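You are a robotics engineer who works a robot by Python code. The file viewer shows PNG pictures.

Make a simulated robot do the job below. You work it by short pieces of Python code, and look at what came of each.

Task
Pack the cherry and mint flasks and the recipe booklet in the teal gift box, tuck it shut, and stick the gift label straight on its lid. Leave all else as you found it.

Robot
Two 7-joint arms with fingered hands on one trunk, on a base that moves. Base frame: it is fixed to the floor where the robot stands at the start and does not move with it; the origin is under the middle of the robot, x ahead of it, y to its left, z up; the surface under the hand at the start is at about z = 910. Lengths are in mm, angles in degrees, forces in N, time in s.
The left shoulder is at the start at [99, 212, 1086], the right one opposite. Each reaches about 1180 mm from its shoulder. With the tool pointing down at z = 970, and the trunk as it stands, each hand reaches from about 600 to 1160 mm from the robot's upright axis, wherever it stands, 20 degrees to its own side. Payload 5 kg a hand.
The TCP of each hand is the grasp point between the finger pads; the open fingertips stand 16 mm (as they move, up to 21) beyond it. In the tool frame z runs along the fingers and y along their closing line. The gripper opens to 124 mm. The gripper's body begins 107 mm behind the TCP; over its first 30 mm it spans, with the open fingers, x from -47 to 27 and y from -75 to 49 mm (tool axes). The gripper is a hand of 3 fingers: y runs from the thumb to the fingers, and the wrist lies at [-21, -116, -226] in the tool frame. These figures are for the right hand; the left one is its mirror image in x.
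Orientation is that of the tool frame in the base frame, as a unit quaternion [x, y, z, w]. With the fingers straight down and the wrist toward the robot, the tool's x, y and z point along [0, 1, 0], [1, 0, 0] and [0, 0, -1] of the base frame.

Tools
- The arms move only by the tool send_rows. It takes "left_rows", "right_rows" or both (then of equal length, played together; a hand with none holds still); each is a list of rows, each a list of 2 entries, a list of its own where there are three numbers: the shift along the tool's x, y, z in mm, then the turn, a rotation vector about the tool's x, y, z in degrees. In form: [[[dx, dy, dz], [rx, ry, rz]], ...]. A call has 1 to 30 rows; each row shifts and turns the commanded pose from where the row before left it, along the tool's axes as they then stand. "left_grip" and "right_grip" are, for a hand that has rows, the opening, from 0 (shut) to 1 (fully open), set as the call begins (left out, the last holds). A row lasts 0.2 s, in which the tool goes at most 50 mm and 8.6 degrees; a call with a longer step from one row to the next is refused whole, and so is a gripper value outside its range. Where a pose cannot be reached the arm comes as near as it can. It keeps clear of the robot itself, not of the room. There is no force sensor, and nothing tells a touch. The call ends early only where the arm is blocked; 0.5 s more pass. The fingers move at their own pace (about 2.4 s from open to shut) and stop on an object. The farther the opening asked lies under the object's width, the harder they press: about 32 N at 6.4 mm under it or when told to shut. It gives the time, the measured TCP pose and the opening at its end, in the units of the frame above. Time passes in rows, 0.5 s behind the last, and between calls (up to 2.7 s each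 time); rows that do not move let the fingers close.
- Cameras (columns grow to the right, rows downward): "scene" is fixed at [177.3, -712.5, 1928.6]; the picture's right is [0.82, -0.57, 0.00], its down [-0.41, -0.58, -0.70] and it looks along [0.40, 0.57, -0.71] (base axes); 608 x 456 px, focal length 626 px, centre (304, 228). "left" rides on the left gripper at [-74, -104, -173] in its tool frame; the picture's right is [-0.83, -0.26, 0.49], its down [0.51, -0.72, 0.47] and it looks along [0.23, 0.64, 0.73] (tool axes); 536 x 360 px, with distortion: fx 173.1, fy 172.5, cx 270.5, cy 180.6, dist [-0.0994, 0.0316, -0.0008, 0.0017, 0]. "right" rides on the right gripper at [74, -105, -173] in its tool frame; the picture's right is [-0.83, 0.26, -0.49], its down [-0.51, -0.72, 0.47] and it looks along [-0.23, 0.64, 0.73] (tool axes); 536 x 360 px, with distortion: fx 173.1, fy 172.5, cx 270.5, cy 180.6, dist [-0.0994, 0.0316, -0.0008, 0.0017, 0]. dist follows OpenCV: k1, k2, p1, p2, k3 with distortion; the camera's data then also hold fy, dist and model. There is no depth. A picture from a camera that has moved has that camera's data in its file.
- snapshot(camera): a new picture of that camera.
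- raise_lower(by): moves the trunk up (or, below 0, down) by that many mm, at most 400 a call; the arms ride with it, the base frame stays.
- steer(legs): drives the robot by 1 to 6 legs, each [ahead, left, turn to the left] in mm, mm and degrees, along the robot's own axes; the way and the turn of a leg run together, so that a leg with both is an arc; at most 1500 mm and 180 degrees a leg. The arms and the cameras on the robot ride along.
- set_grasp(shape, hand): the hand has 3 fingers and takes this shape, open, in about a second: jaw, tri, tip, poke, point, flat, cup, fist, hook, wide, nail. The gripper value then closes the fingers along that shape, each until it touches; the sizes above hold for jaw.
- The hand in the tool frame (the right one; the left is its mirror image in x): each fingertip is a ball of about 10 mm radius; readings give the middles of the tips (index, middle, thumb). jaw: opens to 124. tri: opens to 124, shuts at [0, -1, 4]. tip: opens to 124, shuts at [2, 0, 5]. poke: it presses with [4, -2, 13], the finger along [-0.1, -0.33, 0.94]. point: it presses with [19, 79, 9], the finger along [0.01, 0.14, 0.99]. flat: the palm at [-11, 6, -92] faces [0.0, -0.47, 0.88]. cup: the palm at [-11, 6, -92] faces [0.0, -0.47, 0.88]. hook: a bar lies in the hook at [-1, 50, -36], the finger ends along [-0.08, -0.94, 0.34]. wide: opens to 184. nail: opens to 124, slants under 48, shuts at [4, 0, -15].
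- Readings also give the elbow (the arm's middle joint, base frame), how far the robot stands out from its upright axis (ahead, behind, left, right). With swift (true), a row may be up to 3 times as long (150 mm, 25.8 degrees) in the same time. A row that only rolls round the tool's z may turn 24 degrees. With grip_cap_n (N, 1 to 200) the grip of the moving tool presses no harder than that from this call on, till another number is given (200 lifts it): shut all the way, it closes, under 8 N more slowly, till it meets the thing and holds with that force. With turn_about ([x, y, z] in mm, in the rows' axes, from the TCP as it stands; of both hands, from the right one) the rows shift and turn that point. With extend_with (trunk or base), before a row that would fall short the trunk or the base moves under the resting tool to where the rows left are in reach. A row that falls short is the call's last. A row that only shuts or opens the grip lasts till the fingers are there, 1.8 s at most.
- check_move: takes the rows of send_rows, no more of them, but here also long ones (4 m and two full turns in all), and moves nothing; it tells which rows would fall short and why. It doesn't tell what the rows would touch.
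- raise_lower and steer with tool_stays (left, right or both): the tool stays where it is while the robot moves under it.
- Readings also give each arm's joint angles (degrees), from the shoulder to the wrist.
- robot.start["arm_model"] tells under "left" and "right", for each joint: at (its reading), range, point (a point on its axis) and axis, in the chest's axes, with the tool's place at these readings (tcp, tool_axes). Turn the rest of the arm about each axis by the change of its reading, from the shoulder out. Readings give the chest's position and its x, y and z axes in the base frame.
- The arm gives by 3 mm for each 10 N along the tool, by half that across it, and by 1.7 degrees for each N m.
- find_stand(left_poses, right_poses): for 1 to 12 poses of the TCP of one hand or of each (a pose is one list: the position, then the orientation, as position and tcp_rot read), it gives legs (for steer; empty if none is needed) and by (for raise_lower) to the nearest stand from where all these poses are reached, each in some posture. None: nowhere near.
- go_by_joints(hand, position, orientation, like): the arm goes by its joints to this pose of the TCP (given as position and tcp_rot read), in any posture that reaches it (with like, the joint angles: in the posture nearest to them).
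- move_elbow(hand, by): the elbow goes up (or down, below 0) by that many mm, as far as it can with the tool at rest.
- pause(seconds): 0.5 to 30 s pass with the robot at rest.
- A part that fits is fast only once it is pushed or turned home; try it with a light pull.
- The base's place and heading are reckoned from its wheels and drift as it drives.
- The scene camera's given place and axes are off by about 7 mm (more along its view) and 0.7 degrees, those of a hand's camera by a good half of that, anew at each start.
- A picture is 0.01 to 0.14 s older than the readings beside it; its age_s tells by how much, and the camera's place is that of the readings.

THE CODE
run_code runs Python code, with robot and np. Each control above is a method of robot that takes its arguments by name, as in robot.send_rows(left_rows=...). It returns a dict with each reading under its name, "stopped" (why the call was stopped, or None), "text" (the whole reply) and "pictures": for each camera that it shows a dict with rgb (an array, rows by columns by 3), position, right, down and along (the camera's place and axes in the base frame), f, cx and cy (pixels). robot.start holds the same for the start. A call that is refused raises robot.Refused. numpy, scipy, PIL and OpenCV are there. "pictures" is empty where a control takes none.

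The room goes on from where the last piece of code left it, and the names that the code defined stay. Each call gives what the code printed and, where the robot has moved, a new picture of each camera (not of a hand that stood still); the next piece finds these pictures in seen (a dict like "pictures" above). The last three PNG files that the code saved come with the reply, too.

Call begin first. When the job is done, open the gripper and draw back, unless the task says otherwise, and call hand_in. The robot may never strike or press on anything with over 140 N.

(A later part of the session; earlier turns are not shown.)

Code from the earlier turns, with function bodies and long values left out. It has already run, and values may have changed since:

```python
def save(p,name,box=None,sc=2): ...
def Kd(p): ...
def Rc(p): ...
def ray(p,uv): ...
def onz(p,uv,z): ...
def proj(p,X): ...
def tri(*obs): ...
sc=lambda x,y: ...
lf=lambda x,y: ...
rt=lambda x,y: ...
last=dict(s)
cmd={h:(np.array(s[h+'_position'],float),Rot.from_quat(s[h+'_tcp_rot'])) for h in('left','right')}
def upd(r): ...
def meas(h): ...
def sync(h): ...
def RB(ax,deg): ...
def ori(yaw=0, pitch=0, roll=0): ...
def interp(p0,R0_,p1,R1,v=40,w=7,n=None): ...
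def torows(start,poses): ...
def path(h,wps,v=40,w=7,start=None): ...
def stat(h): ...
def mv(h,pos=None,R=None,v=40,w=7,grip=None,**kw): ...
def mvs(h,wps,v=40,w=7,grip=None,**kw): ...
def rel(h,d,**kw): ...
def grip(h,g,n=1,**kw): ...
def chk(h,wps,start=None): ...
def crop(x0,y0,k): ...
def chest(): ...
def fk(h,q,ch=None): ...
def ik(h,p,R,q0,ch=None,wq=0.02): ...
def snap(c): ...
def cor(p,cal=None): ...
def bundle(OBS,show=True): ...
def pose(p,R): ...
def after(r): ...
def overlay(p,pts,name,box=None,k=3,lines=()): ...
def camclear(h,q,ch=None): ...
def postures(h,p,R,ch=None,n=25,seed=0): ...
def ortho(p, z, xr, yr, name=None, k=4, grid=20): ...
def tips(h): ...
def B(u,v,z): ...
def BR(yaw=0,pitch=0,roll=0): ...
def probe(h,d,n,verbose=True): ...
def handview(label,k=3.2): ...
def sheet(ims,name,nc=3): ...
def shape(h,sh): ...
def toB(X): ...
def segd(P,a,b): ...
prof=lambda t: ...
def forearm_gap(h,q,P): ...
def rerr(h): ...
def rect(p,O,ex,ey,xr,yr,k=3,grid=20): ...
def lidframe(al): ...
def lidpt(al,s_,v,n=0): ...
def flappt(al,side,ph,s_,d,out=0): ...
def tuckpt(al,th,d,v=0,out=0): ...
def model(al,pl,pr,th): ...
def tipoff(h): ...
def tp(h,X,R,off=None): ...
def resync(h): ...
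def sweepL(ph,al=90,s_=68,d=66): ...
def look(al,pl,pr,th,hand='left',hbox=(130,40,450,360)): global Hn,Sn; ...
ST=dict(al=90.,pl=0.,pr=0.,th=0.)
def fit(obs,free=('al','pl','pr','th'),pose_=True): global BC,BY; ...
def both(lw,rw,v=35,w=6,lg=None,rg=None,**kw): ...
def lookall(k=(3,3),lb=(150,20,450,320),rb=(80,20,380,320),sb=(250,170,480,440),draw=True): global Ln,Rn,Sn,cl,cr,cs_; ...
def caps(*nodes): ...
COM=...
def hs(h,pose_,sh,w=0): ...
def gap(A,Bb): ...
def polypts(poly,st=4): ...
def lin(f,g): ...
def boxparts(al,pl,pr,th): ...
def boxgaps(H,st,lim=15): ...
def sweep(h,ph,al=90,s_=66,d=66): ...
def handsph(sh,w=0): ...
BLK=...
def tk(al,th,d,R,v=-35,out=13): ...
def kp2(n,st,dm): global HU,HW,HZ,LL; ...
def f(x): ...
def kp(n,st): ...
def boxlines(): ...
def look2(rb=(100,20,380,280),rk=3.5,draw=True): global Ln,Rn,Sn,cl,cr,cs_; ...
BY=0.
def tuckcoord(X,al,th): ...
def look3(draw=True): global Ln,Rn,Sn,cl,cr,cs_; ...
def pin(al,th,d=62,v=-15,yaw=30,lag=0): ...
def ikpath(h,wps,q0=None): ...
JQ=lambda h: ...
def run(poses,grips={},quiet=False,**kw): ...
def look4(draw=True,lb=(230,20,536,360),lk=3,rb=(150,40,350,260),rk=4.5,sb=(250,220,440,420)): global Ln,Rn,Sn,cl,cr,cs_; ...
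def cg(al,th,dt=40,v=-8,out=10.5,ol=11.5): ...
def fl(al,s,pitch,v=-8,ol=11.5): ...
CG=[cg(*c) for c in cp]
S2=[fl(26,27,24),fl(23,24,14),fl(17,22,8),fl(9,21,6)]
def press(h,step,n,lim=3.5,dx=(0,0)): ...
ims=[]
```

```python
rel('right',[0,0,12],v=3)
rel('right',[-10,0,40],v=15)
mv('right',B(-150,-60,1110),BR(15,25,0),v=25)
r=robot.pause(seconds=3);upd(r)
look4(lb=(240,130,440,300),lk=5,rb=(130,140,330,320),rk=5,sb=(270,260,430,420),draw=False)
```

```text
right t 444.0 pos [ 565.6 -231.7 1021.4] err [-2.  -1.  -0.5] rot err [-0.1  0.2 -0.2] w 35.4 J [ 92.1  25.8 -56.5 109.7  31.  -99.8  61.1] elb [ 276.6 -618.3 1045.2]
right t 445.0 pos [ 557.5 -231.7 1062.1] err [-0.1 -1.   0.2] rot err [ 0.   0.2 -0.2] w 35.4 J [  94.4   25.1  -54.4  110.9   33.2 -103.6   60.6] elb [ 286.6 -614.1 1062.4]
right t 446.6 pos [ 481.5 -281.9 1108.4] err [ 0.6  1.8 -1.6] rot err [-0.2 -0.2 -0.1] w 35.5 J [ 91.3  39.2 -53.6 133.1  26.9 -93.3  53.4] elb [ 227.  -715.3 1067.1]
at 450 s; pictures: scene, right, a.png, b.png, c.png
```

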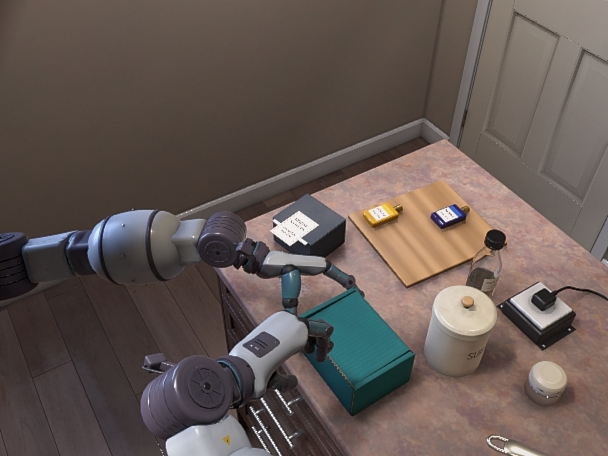

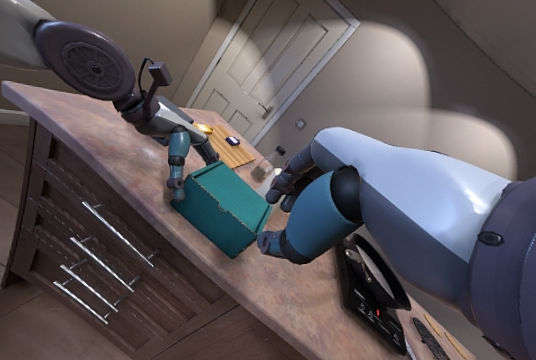

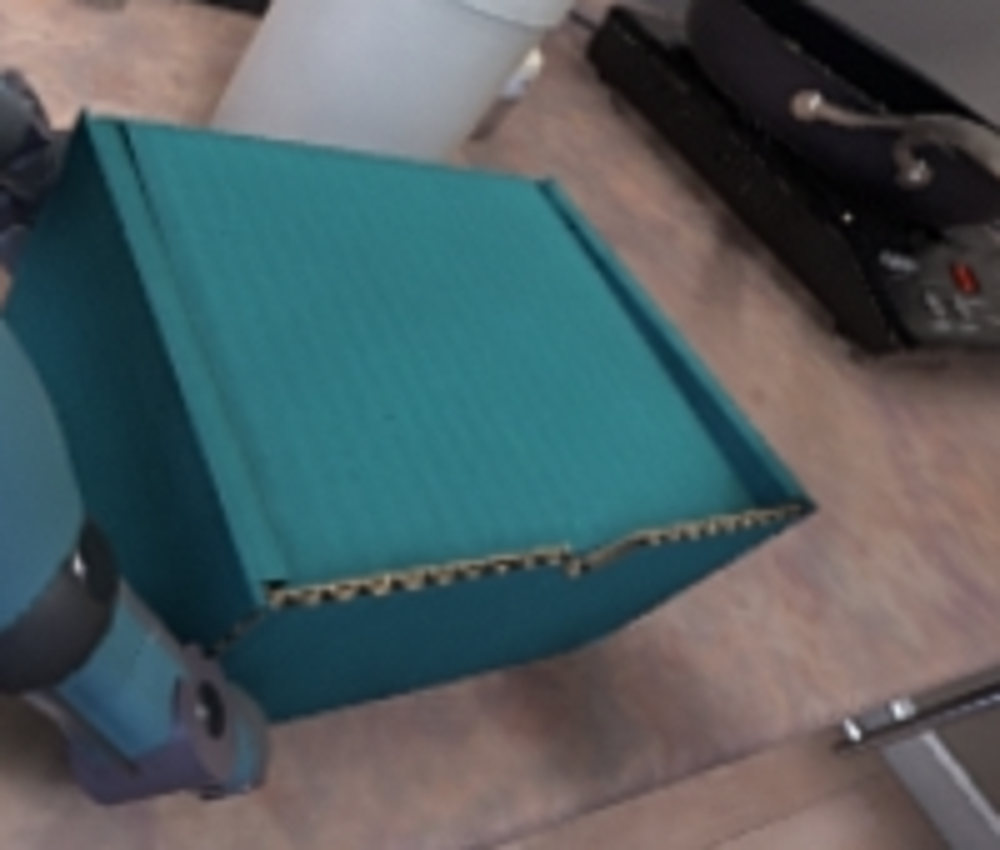

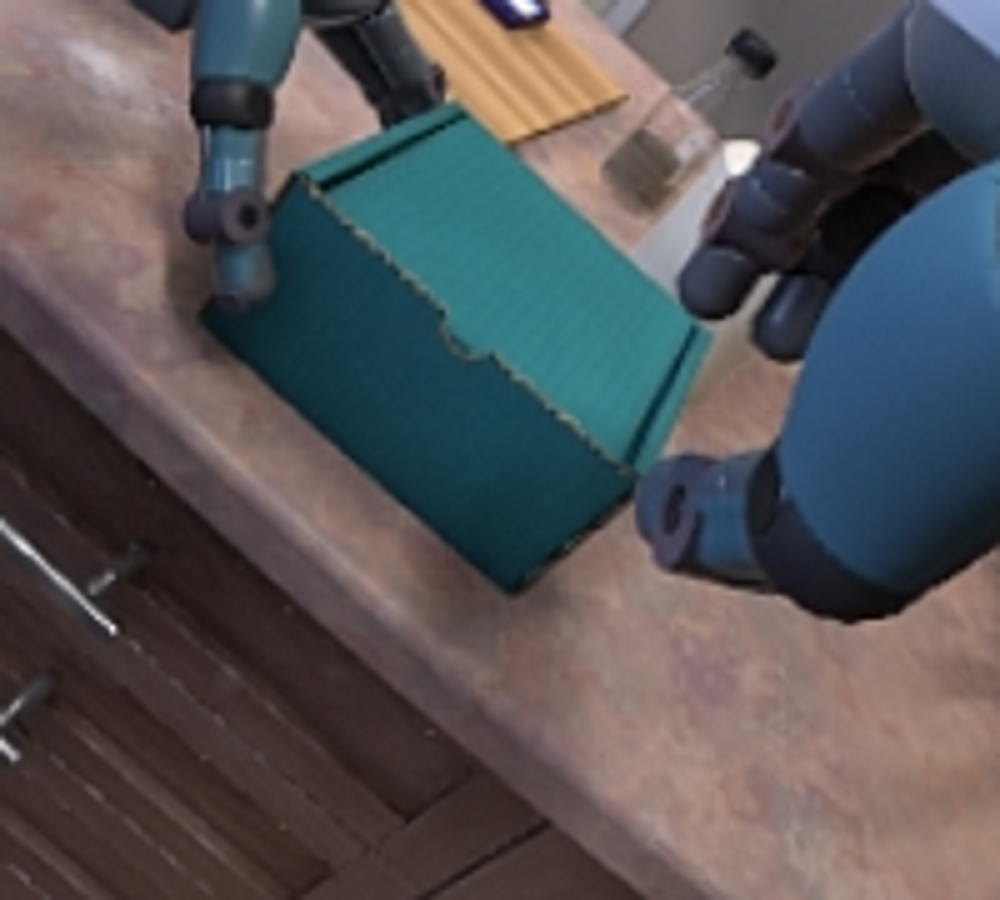

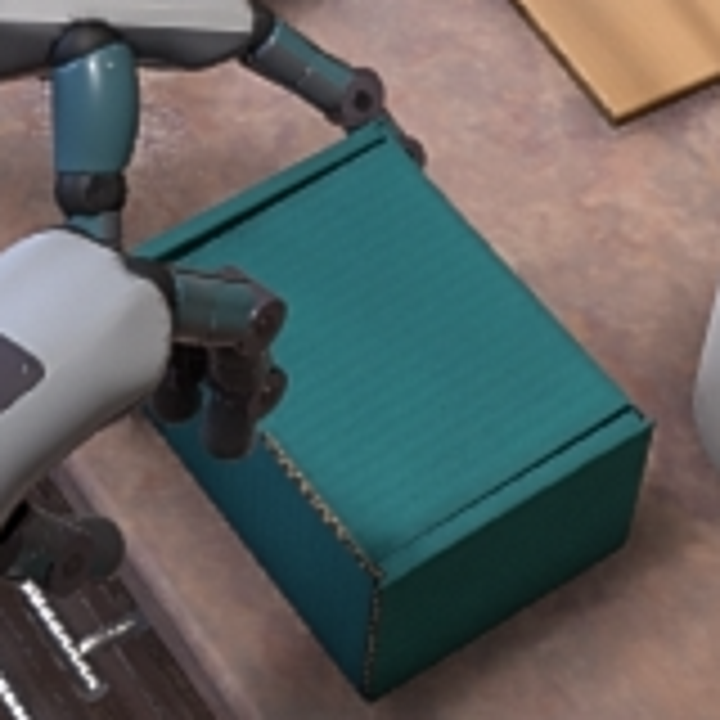

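```python
grip('left',165/184,n=6)
print(last['left_fingertips'],last['left_grip_width'])
p,R=cmd['left'];z=R.apply([0,0,1]);print(z)
mvs('left',[(p-45*z,R,10),(p-45*z+np.array([-10,0,90]),R,20)])
Sn=snap('scene');Ln=snap('left')
overlay(Sn,{},'c.png',(250,170,440,420),4,())
```

```text
left t 451.9 pos [ 633.9 -154.2  953.9] err [ 0.5 -1.  -0.6] rot err [-0.2 -0.  -0.1] w 165.7 J [ 77.7  42.5 -49.   94.9  74.3 -42.2  50.7] elb [ 162.8  289.2 1001.9]
[[-9.1, 90.9, -10.0], [15.0, 92.2, -9.9], [0.1, -93.7, -10.7]] 165.7
[-0.  -0.8 -0.6]
left t 454.4 pos [ 624.9 -118.5 1071.5] err [ 0.3 -0.8 -0.6] rot err [0. 0. 0.] w 165.7 J [ 84.4  46.6 -45.5  98.7  79.4 -50.4  53.8] elb [ 171.7  314.3 1052.8]
at 454 s; pictures: scene, left, c.png
```

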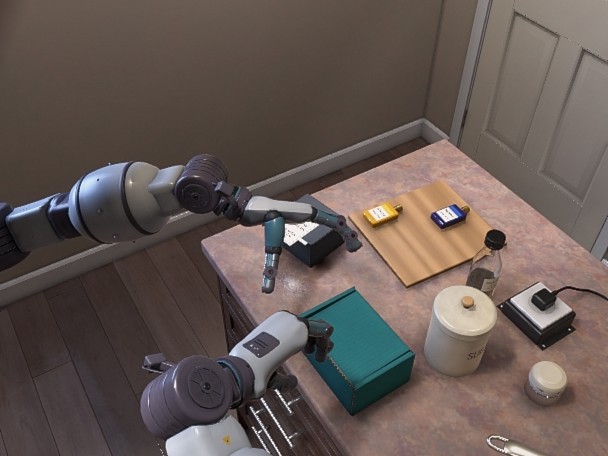

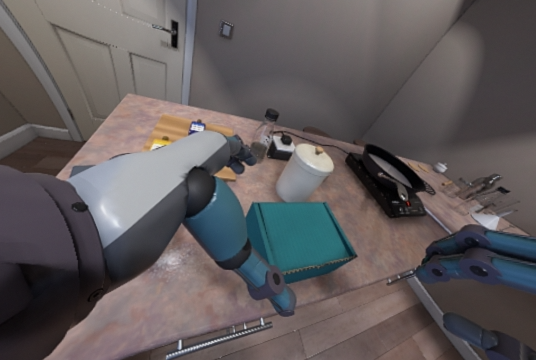

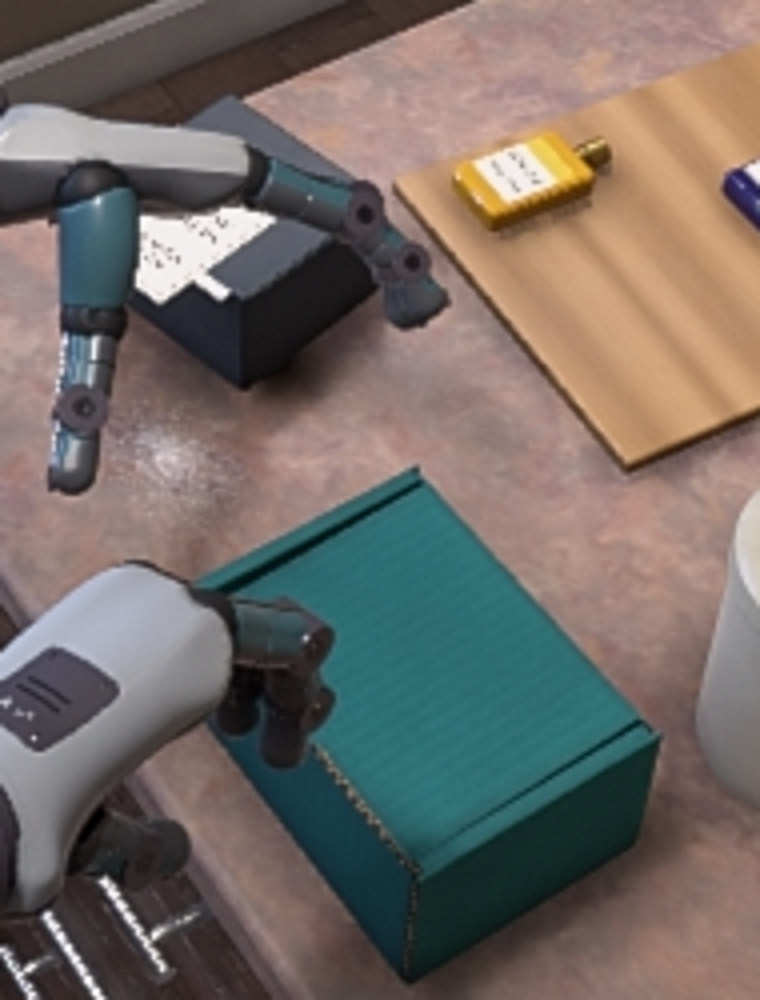

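```python
print(COM if len(COM)<40 else len(COM))
shape('left','jaw');grip('left',30/124,n=9,grip_cap_n=12)
print(last['left_fingertips'])
LY=10.0
def LR(yaw,pitch): return RB('z',yaw)*RB('y',-pitch)*ori(0)
Lc=np.array([657.7,53.2,988]);ex=RB('z',LY).apply([1,0,0])
TAB=(np.array([[x,y,916.5-5,5] for x in np.arange(525,720,6) for y in np.arange(-400,190,6)]),None);TAB=(TAB[0],np.array(['table']*len(TAB[0])))
q=JQ('left')
for nm,P in [('a',(np.array([590,-40,1100.]),LR(5,45))),('pre',(Lc-50*ex+[0,0,15],LR(LY,72))),('grasp',(Lc+8*ex,LR(LY,72))),('lift',(Lc+8*ex+[-20,0,70],LR(LY,72))),('over',(B(-36,0,1060),LR(BY,70))),('lay',(B(-36,0,1025),LR(BY,70)))]:
    q,e,er=ik('left',P[0],P[1],q);H=hs('left',P,'jaw',30 if nm in('a','pre','grasp') else 0)
    print(nm,q.round(),round(e,1),camclear('left',q),gap(H,TAB),gap(H,BLK),boxgaps(H,dict(al=0,th=90,pl=91,pr=91),30),gap(H,hs('right',meas('right'),'jaw',36)))
s0=robot.start['pictures']['scene'];overlay(s0,{},'c.png',(250,170,440,420),4,())
```

```text
40
left t 459.1 pos [ 625.2 -118.5 1071.3] err [ 0.6 -0.8 -0.8] rot err [-0.1 -0.1 -0. ] w 30.0 J [ 84.3  46.6 -45.5  98.6  79.5 -50.3  53.7] elb [ 171.7  314.3 1052.8]
[[-7.9, 24.9, 5.3], [15.6, 24.1, 4.1], [0.0, -26.0, 4.6]]
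a [ 79.  48. -49. 126.  -1. -75.  65.] 0.0 (-88, 66) (154, 'thumb', 'table') (121, 'thumb', 'block') [] (118, 'body', 'body')
pre [ 65.  54. -58. 115. -54. -64. 101.] 0.0 (-109, 4) (52, 'thumb', 'table') (36, 'thumb', 'block') [] (236, 'body', 'thumb')
grasp [ 68.  50. -58. 105. -55. -60. 104.] 0.0 (-109, 8) (26, 'body', 'table') (2, 'thumb', 'block') [] (247, 'body', 'index')
lift [ 71.  54. -57. 113. -47. -61.  97.] 0.0 (-109, 11) (93, 'body', 'table') (50, 'thumb', 'block') [] (212, 'body', 'index')
over [ 75.  32. -66. 116. -47. -68.  82.] 0.0 (-103, 37) (122, 'thumb', 'table') (216, 'middle', 'block') [] (7, 'body', 'index')
lay [ 73.  32. -67. 114. -50. -67.  85.] 0.0 (-105, 31) (87, 'thumb', 'table') (206, 'middle', 'block') [(1, 'thumb', 'lid'), (2, 'thumb', 'tuck'), (0, 'thumb', 'front')] (15, 'body', 'index')
at 459 s; pictures: scene, left, c.png
```

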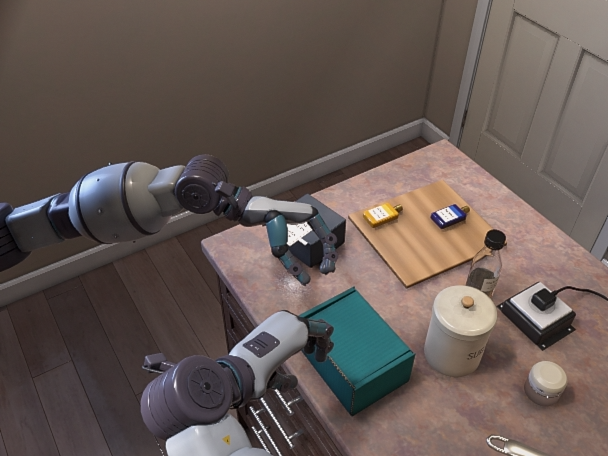

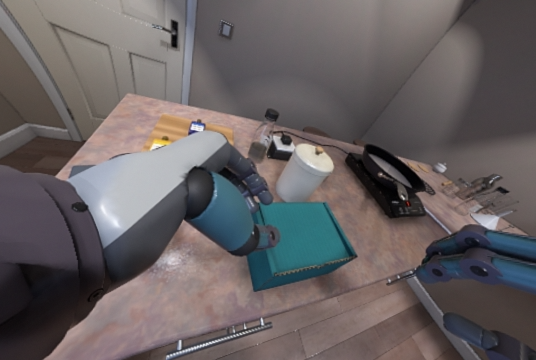

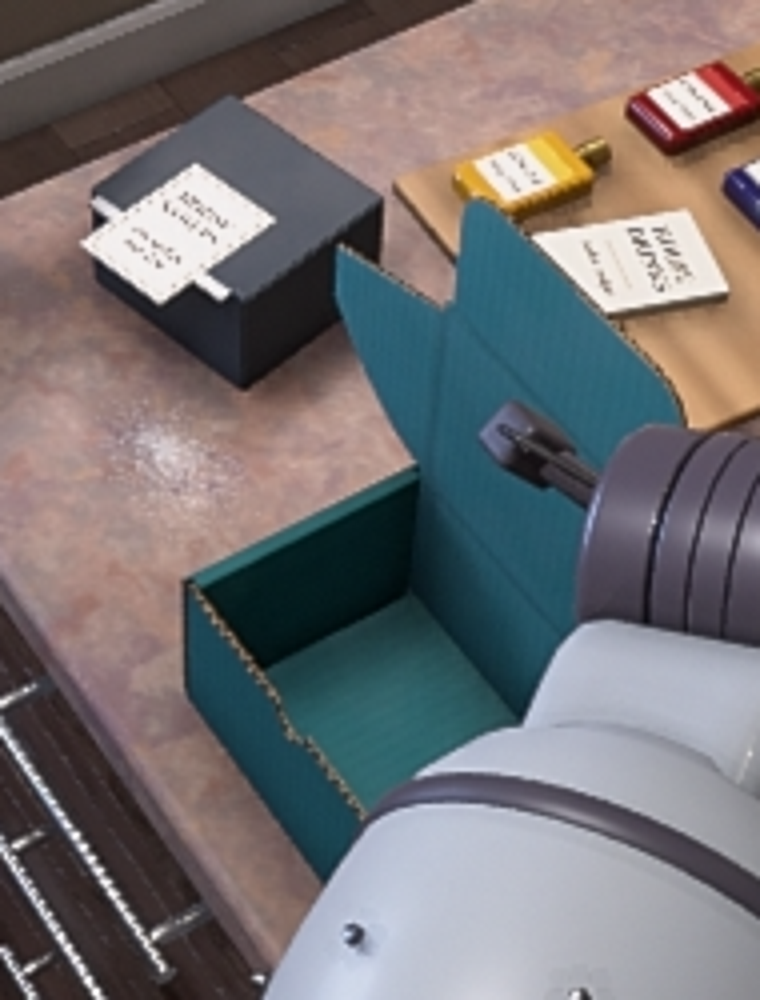

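```python
Rpark=(np.array([560,-410,1160.]),BR(40,25,0))
ikpath('right',[Rpark])
mv('right',*Rpark,v=30)
Pv=(np.array([680,70,1100.]),LR(10,15))
wp=[(np.array([625,-70,1120.]),BR(0,10,-25),25),Pv+(25,)]
ikpath('left',wp)
mvs('left',wp)
Ln=snap('left');Sn=snap('scene')
LC={'FL':(735.5,97.5,988),'FR':(747,38.4,988),'NR':(663,23.5,988),'NL':(652.5,83,988)}
overlay(Ln,{k:np.array(v,float) for k,v in LC.items()},'a.png',(200,130,420,330),4.5,())
```

```text
[ 92.  52. -42. 118.  58. -70.  11.] 0.0 0.0 (-13, 109)
right t 460.8 pos [ 559.8 -412.  1161.1] err [-0.2 -2.   1.1] rot err [0.1 0.1 0.2] w 35.5 J [ 96.1  54.6 -47.2 117.7  59.6 -66.9  12.8] elb [ 157.4 -813.9 1129.6]
   [ 96.  49. -50. 105.  62. -65.  53.] 0.0 0.0 (-78, 77)
   [101.  50. -58. 100.  40. -78.  52.] 0.0 0.0 (-71, 83)
left t 463.7 pos [ 681.    69.9 1099.8] err [ 1.  -0.1 -0.2] rot err [-0.1 -0.2 -0.3] w 30.0 J [102.1  50.5 -59.6 100.   40.7 -76.7  53. ] elb [ 189.1  335.4 1148.1]
at 464 s; pictures: scene, right, left, a.png
```

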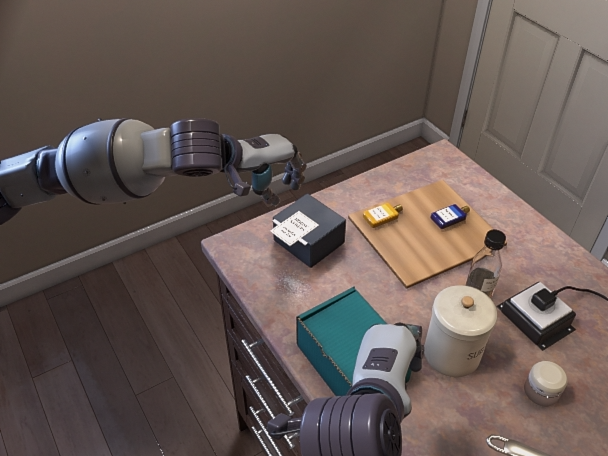

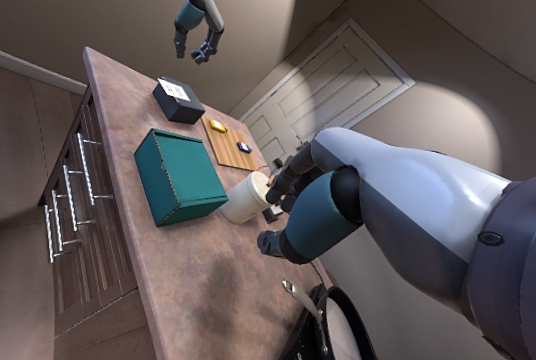

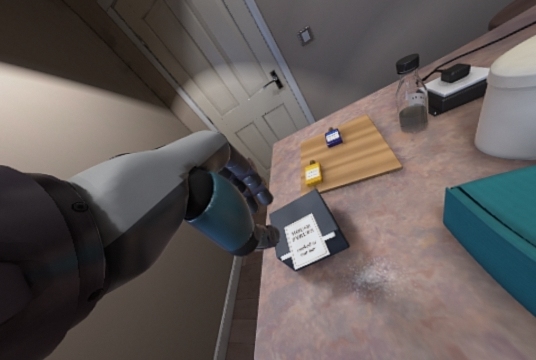

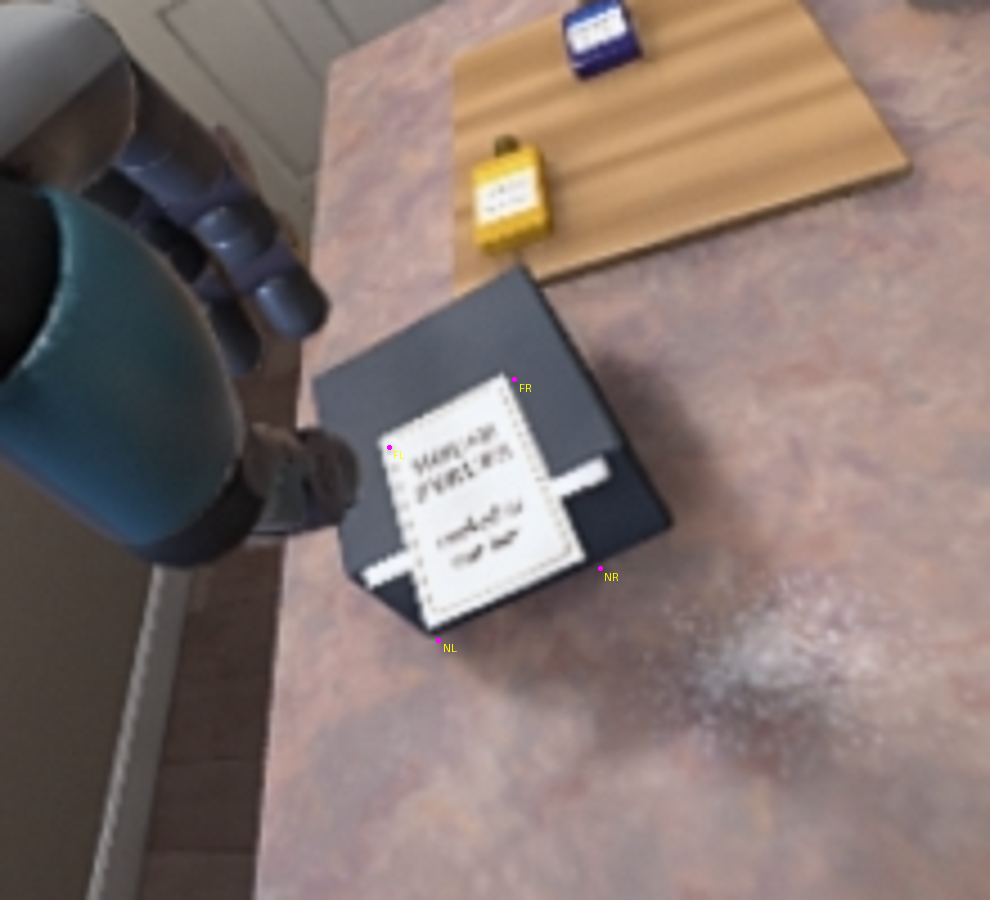

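```python
LA=Ln;ca=crop(200,130,4.5)
A_={'FL':ca(378,439),'FR':ca(503,373),'NR':ca(586,558),'NL':ca(428,631)}
P1=(np.array([640,90,1075.]),LR(10,45));P2=(Lc-45*ex+[0,0,15],LR(LY,70))
ikpath('left',[P1,P2])
mv('left',*P1,v=25);LB=snap('left')
mvs('left',[(np.array([605,48,1050.]),LR(10,62),20),P2+(15,)]);Ln=snap('left');Sn=snap('scene')
overlay(LB,{},'a.png',(260,170,400,290),7,());overlay(Ln,{},'b.png',(220,140,380,300),6,());overlay(Sn,{},'c.png',(230,180,350,290),8,())
```

```text
[ 85.  61. -58. 117.   0. -63.  76.] 0.0 0.0 (-100, 45)
   [ 72.  56. -66. 115. -49. -67. 102.] 0.0 0.0 (-109, 7)
left t 465.2 pos [ 641.7   89.9 1074.6] err [ 1.7 -0.1 -0.4] rot err [-0.  -0.   0.1] w 30.0 J [ 85.2  60.8 -59.2 117.2   0.  -63.   76.8] elb [  96.6  389.2 1101.2]
left t 467.4 pos [ 614.8   44.3 1002.1] err [ 1.4 -1.1 -0.9] rot err [ 0.  -0.1  0. ] w 30.0 J [ 69.6  55.1 -63.1 114.8 -49.9 -65.9 101.1] elb [  78.4  357.8 1006.8]
at 467 s; pictures: scene, left, a.png, b.png, c.png
```

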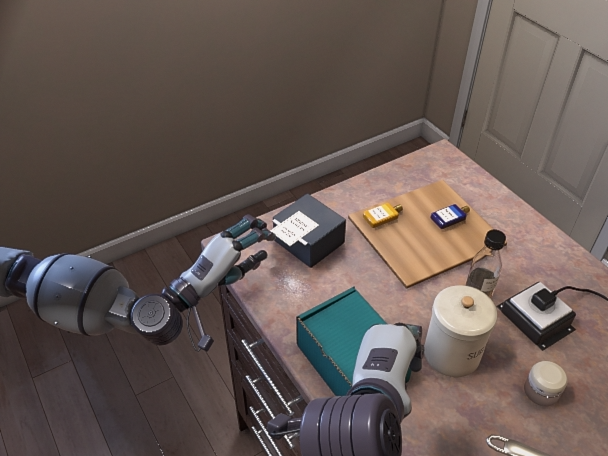

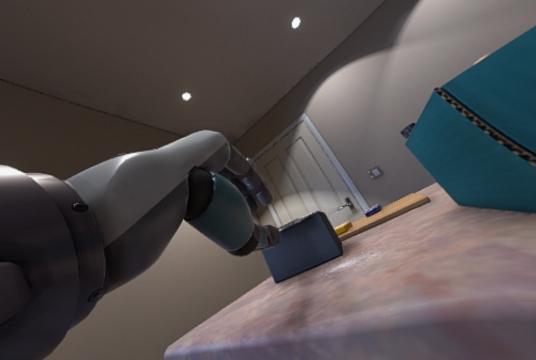

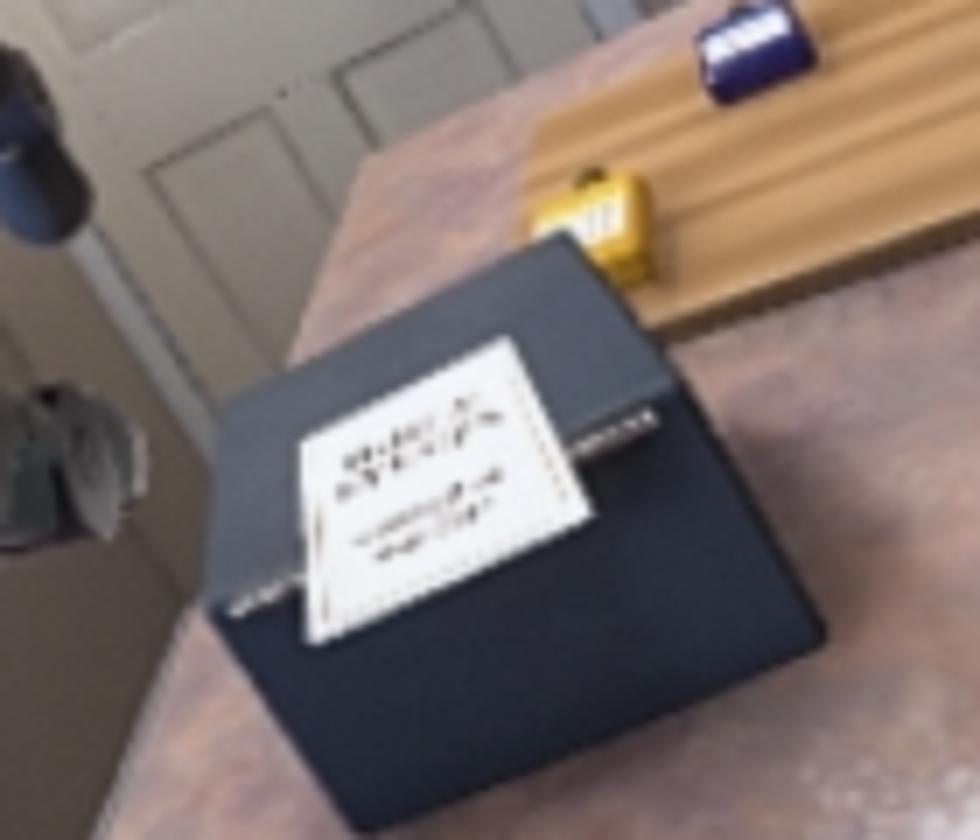

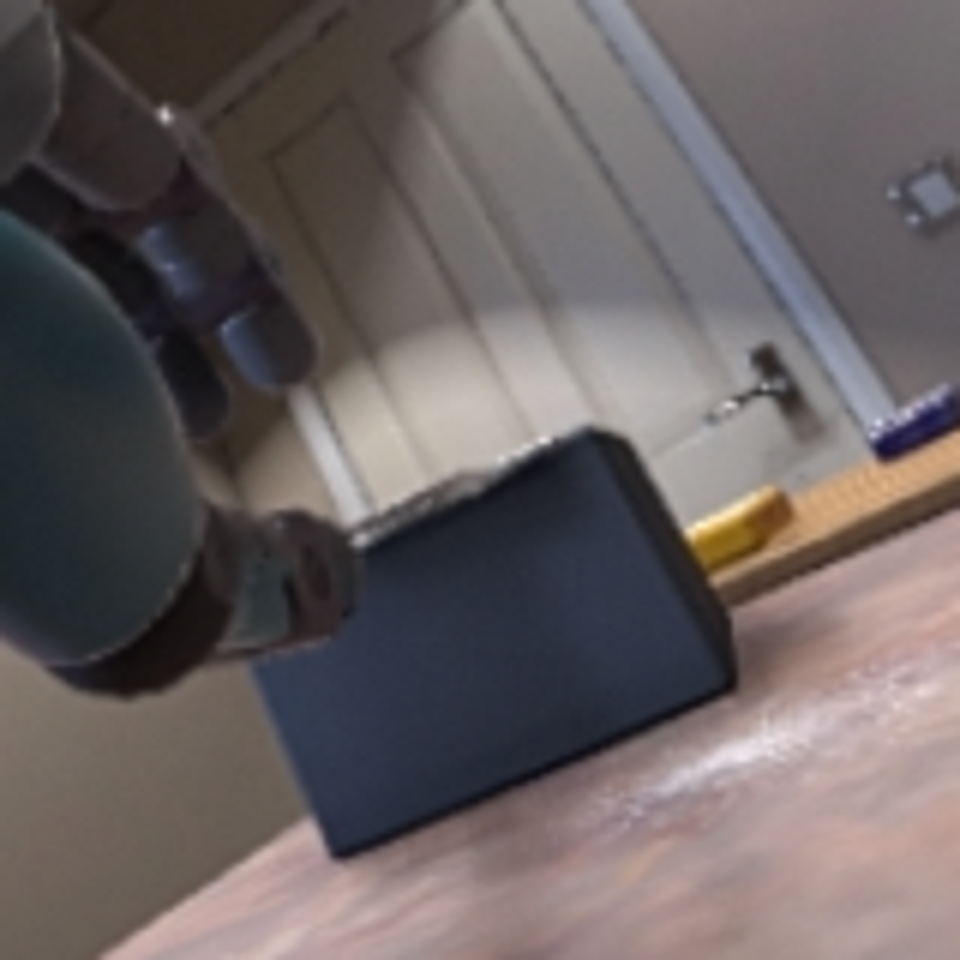

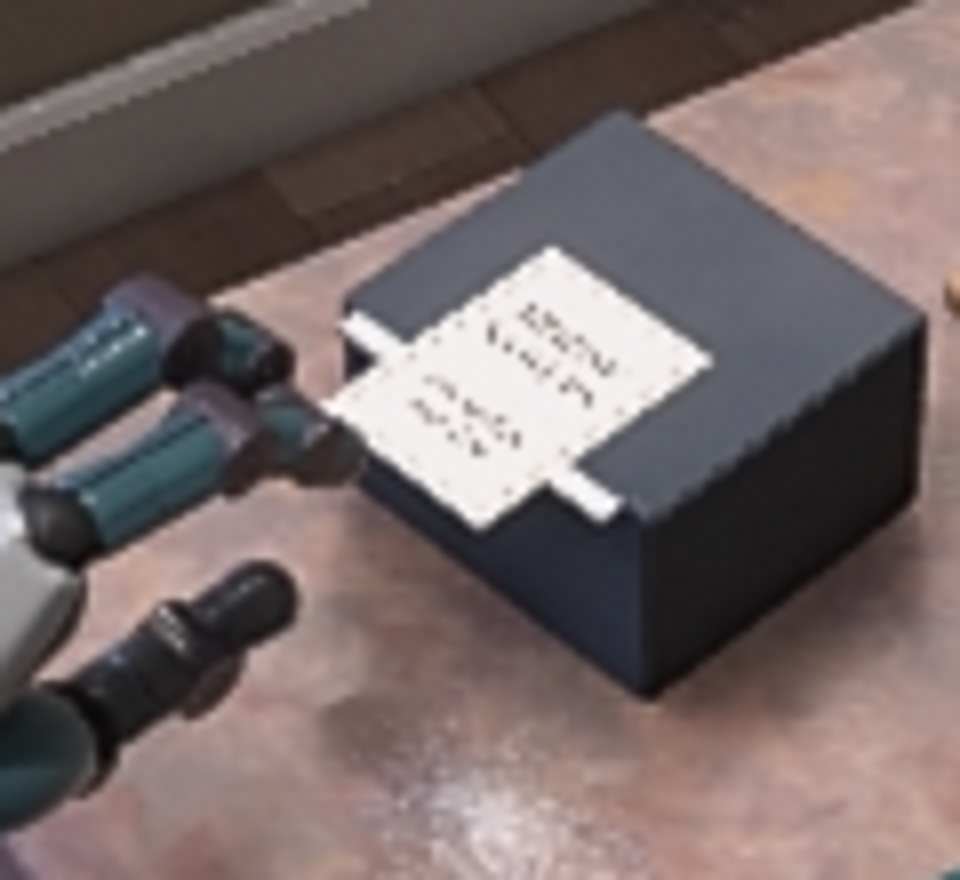

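```python
cb=crop(260,170,7);cc=crop(220,140,6);cs_=crop(230,180,8)
B_={'FL':cb(298,442),'FR':cb(509,334),'NR':cb(598,515),'NL':cb(307,648)}
S_={'FL':cs_(551,244),'FR':cs_(718,359),'NR':cs_(478,532),'NL':cs_(318,410)}
for k in A_:
    print(k,'hand',tri((cor(LA),A_[k]),(cor(LB),B_[k])),'all',tri((cor(LA),A_[k]),(cor(LB),B_[k]),(cor(Sn),S_[k])))
print('NR 3',tri((cor(LA),A_['NR']),(cor(LB),B_['NR']),(cor(Ln),cc(468,472))))
print('blkNRt',tri((cor(LA),ca(619,444)),(cor(LB),cb(678,380)),(cor(Ln),cc(592,427))),tri((cor(LA),ca(619,444)),(cor(Sn),cs_(645,518)),(cor(Ln),cc(592,427))))
print('blkNRb',tri((cor(LA),ca(674,522)),(cor(LB),cb(828,640)),(cor(Ln),cc(738,686))))
print('blkNLb',tri((cor(LA),ca(432,637)),(cor(LB),cb(360,835)),(cor(Ln),cc(336,858))))
for z in(987,989,991):
    print(z,[onz(cor(LA),A_[k],z).round(1) for k in A_],[onz(cor(LB),B_[k],z).round(1) for k in A_],[onz(cor(Sn),S_[k],z).round(1) for k in A_])
```

```text
FL hand (array([741. , 102.9, 988.5]), [0.4, 0.4]) all (array([738.4, 101.8, 990.2]), [1.2, 0.4, 0.9])
FR hand (array([751.6,  42.5, 988.9]), [0.1, 0.1]) all (array([750.1,  42. , 989.5]), [0.8, 0.3, 1.0])
NR hand (array([667.8,  27.4, 987.8]), [0.1, 0.1]) all (array([664.9,  26.7, 989.3]), [2.0, 0.4, 2.3])
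NL hand (array([656.1,  87.4, 988.4]), [0.8, 0.8]) all (array([654.2,  86.5, 989.3]), [1.5, 0.8, 1.6])
NR 3 (array([667.5,  27.5, 988. ]), [0.3, 0.1, 0.4])
blkNRt (array([705.7,   6.5, 986.2]), [0.1, 0.5, 0.4]) (array([703.3,   6.3, 986.8]), [1.7, 2.0, 1.1])
blkNRb (array([706.7,   6. , 914.1]), [0.9, 0.8, 0.2])
blkNLb (array([683.8, 119.6, 915.6]), [0.6, 0.5, 0.4])
987 [array([742.2, 103.3, 987. ]), array([753.1,  43. , 987. ]), array([668.1,  27.4, 987. ]), array([656.8,  87.2, 987. ])] [array([744.2, 104.8, 987. ]), array([755.7,  43.5, 987. ]), array([669. ,  27.8, 987. ]), array([658.2,  89.4, 987. ])] [array([739.3, 104.6, 987. ]), array([750.5,  43. , 987. ]), array([663.5,  27.3, 987. ]), array([653.6,  87.6, 987. ])]
989 [array([740.7, 102.2, 989. ]), array([751.5,  42.4, 989. ]), array([667.2,  26.9, 989. ]), array([655.9,  86.3, 989. ])] [array([740.1, 103. , 989. ]), array([751.5,  42.6, 989. ]), array([665.9,  27.1, 989. ]), array([655.3,  87.8, 989. ])] [array([738.1, 102.9, 989. ]), array([749.3,  41.4, 989. ]), array([662.5,  25.8, 989. ]), array([652.6,  85.9, 989. ])]
991 [array([739.2, 101.1, 991. ]), array([749.9,  41.8, 991. ]), array([666.3,  26.5, 991. ]), array([655.1,  85.4, 991. ])] [array([736. , 101.2, 991. ]), array([747.2,  41.7, 991. ]), array([662.9,  26.4, 991. ]), array([652.5,  86.2, 991. ])] [array([737. , 101.1, 991. ]), array([748.1,  39.8, 991. ]), array([661.5,  24.2, 991. ]), array([651.6,  84.2, 991. ])]
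at 467 s; pictures: none, as the robot has not moved
```

```python
LY=10.3;ex=RB('z',LY).apply([1,0,0]);Lc=np.array([661.8,57.4,988.3])
RG=LR(LY,74);PAD=np.array([0,-0.5,4.5])
G=Lc+13*ex-RG.apply(PAD)
print(G,gap(hs('left',(G,RG),'jaw',30),TAB))
mvs('left',[(G-40*ex+[0,0,3],RG,10),(G-15*ex+[0,0,1],RG,10),(G,RG,6)])
Ln=snap('left');Sn=snap('scene');Rn=snap('right')
overlay(Ln,{},'a.png',(220,140,380,300),6,());overlay(Sn,{},'c.png',(230,180,350,290),8,())
print(tips('left'))
```

```text
[670.5  59.  990. ] (17, 'body', 'table')
left t 469.7 pos [672.7  58.8 989.3] err [ 2.2 -0.2 -0.7] rot err [-0.3 -0.  -0.2] w 30.0 J [ 71.3  50.9 -63.5 103.8 -56.9 -62.  108.4] elb [102.2 338.4 996. ]
[[ 685.5   53.  1011.7]
 [ 680.4   76.1 1011.3]
 [ 670.    58.2  963. ]]
at 470 s; pictures: scene, left, a.png, c.png
```

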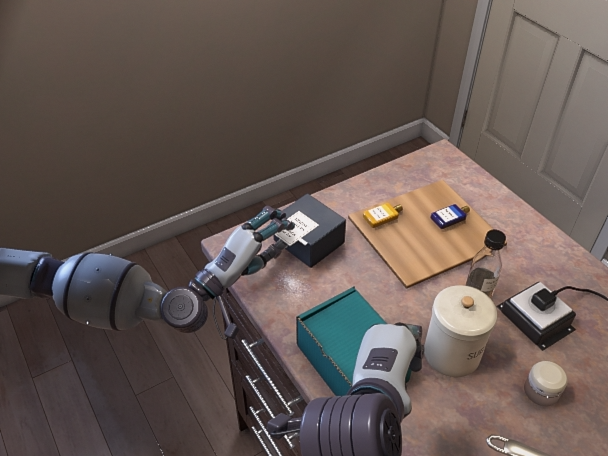

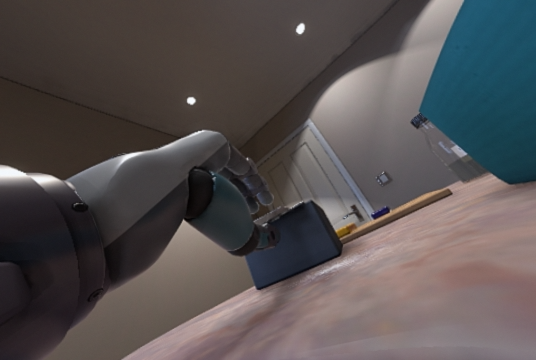

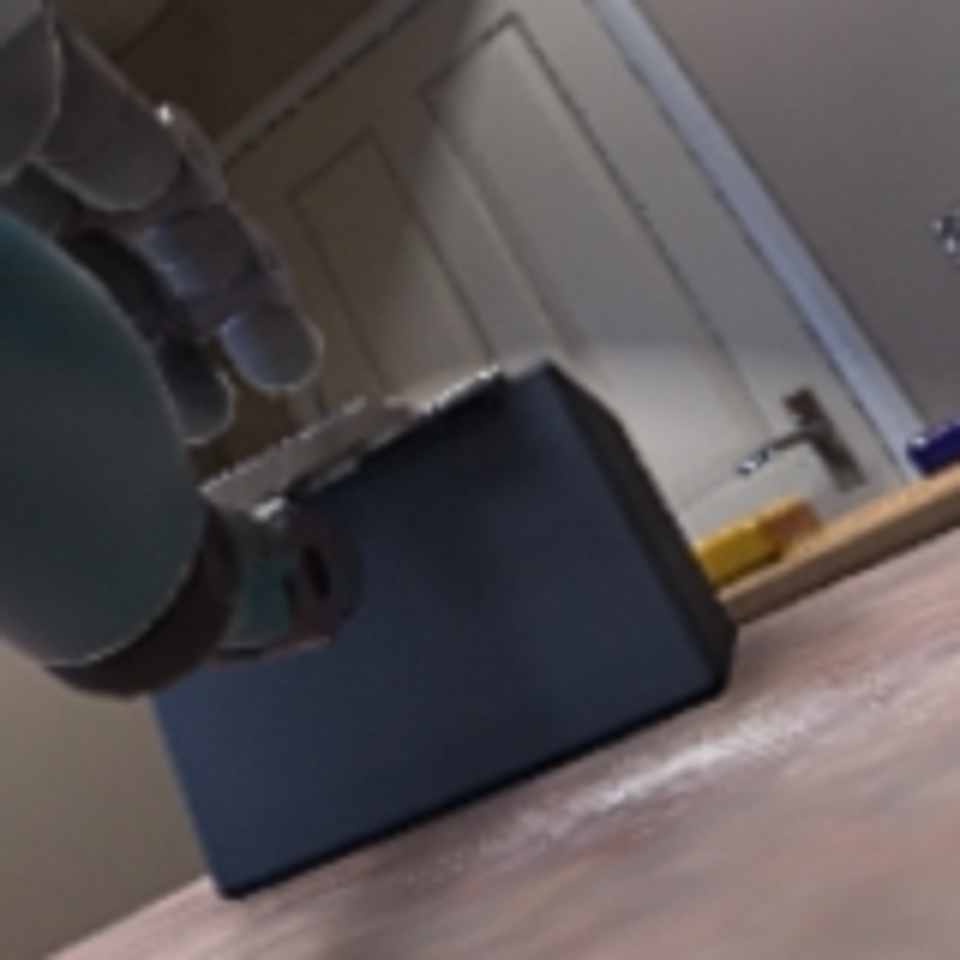

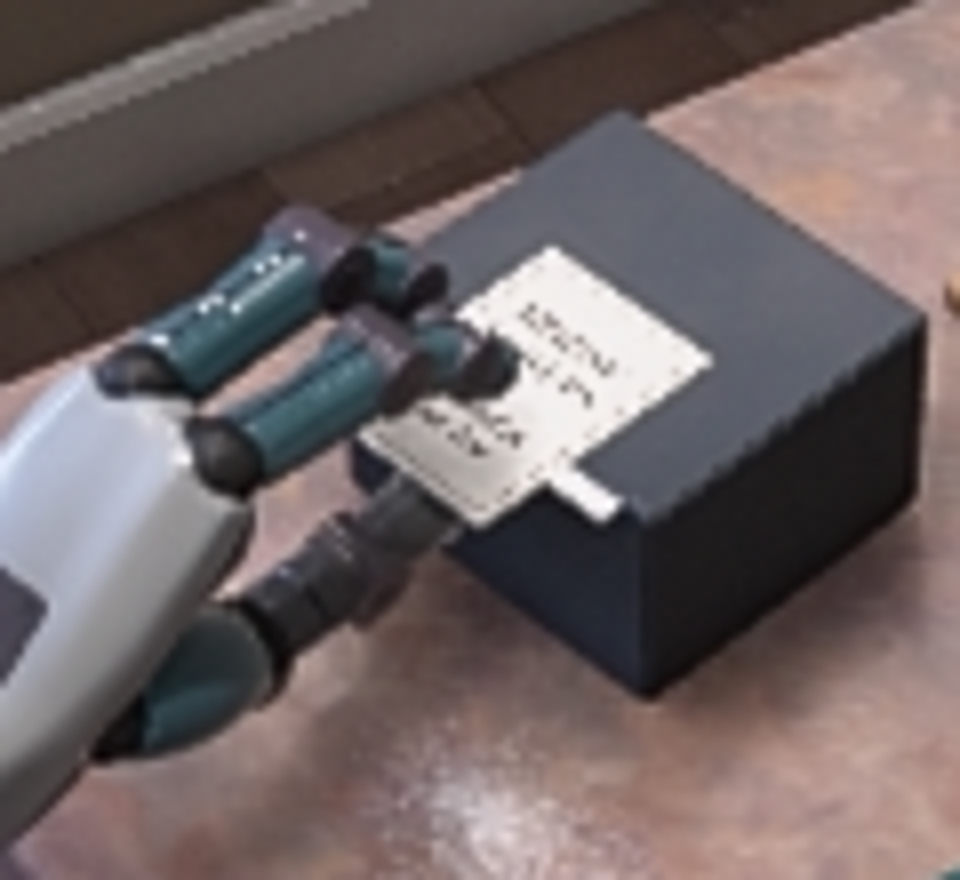

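```python
grip('left',0,n=5,grip_cap_n=14)
print(last['left_fingertips'])
L1=snap('left');S1=snap('scene')
p,R=cmd['left']
mvs('left',[(p+[0,0,5],R,2.5),(p-2*ex+[0,0,14],R,3)])
Ln=snap('left');Sn=snap('scene')
overlay(L1,{},'b.png',(220,150,350,270),7,());overlay(Ln,{},'a.png',(220,150,350,270),7,());overlay(Sn,{},'c.png',(230,180,350,290),8,())
```

```text
left t 472.0 pos [671.4  57.5 989. ] err [ 0.9 -1.5 -1. ] rot err [-0.2 -0.3 -0. ] w 0.1 J [ 71.3  50.9 -63.4 103.8 -57.1 -62.  108.4] elb [102.2 338.4 996. ]
[[-8.2, 6.9, 3.1], [16.4, 8.2, 3.8], [-0.1, -9.8, 3.3]]
left t 473.5 pos [ 669.5   59.2 1004.5] err [1.  0.6 0.5] rot err [-0.3 -0.2 -0.4] w 0.1 J [ 71.6  51.5 -62.7 105.2 -55.6 -61.8 106.9] elb [ 105.2  340.7 1001.5]
at 474 s; pictures: scene, left, b.png, a.png, c.png
```

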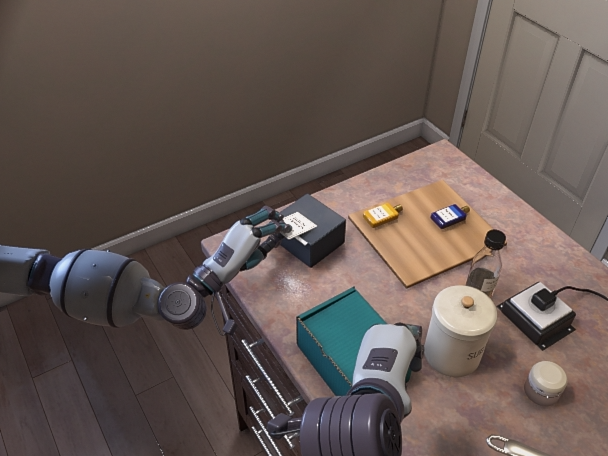

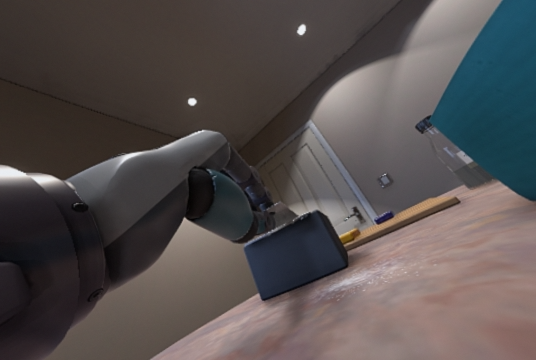

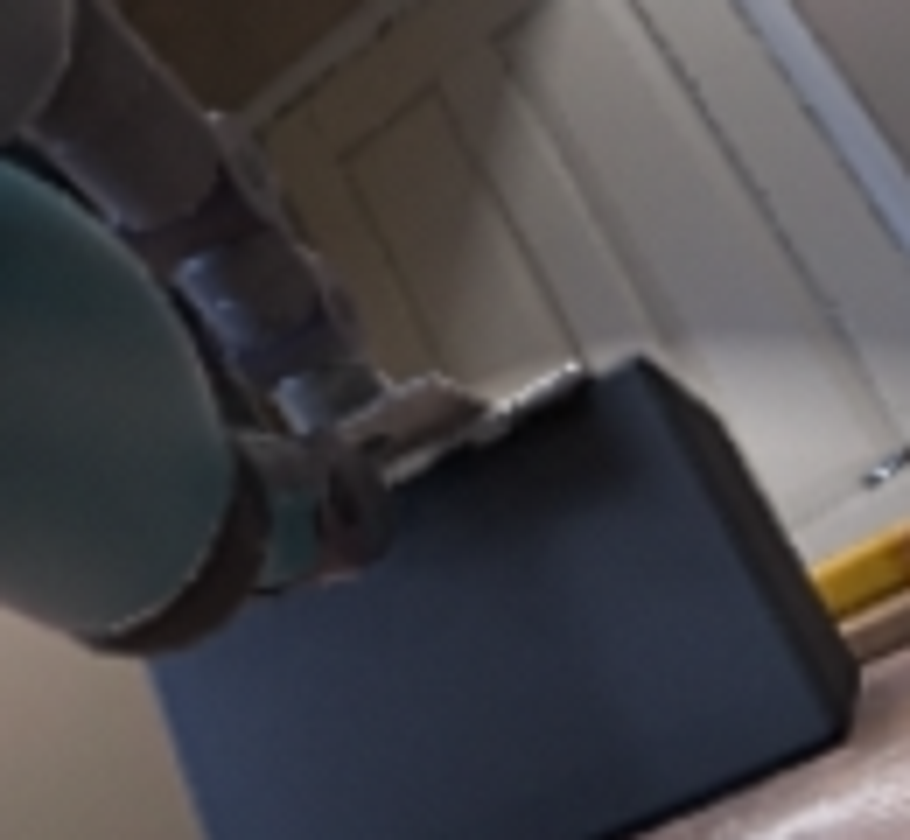

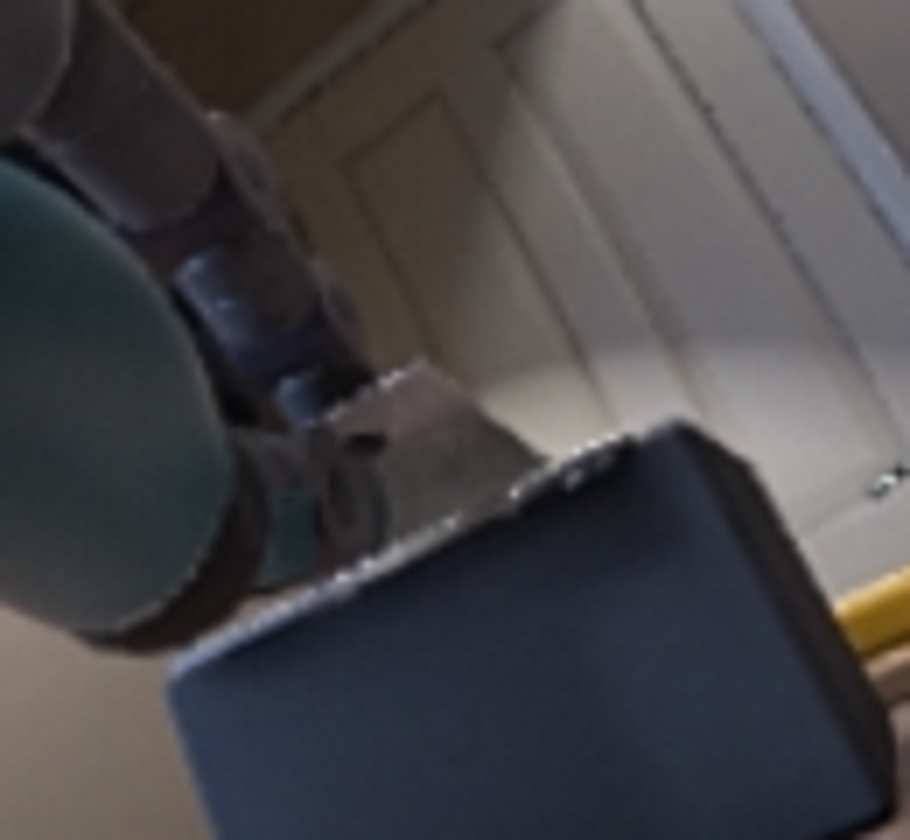

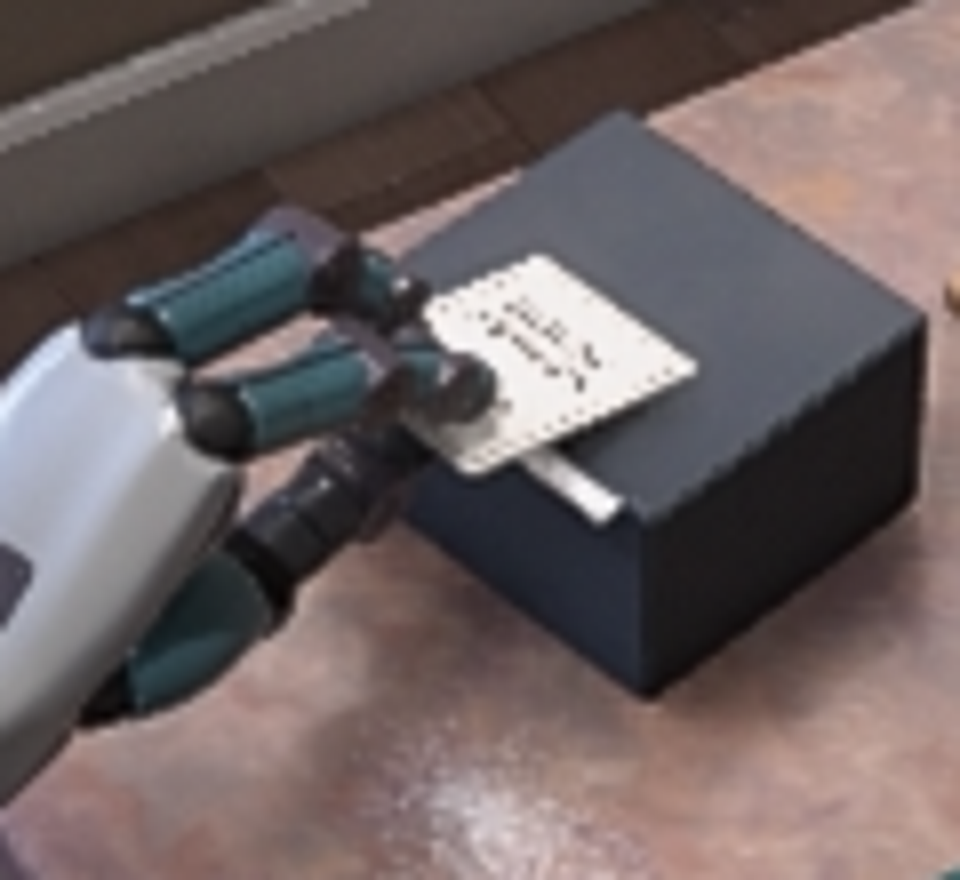

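```python
p,R=cmd['left']
mvs('left',[(p-4*ex+[0,0,20],R,5),(p-15*ex+[0,0,65],R,12)])
Ln=snap('left');Sn=snap('scene');Rn=snap('right')
overlay(Ln,{},'a.png',(220,160,350,280),7,());overlay(Sn,{},'c.png',(220,160,340,270),8,());overlay(Rn,{},'b.png',(130,30,230,130),8,())
```

```text
left t 475.7 pos [ 653.7   56.4 1069.4] err [-0.   0.5  0.4] rot err [-0.2 -0.  -0. ] w 0.1 J [ 74.8  54.2 -61.3 111.6 -48.4 -62.7 100.4] elb [ 100.2  355.2 1027.1]
at 476 s; pictures: scene, left, a.png, c.png, b.png
```

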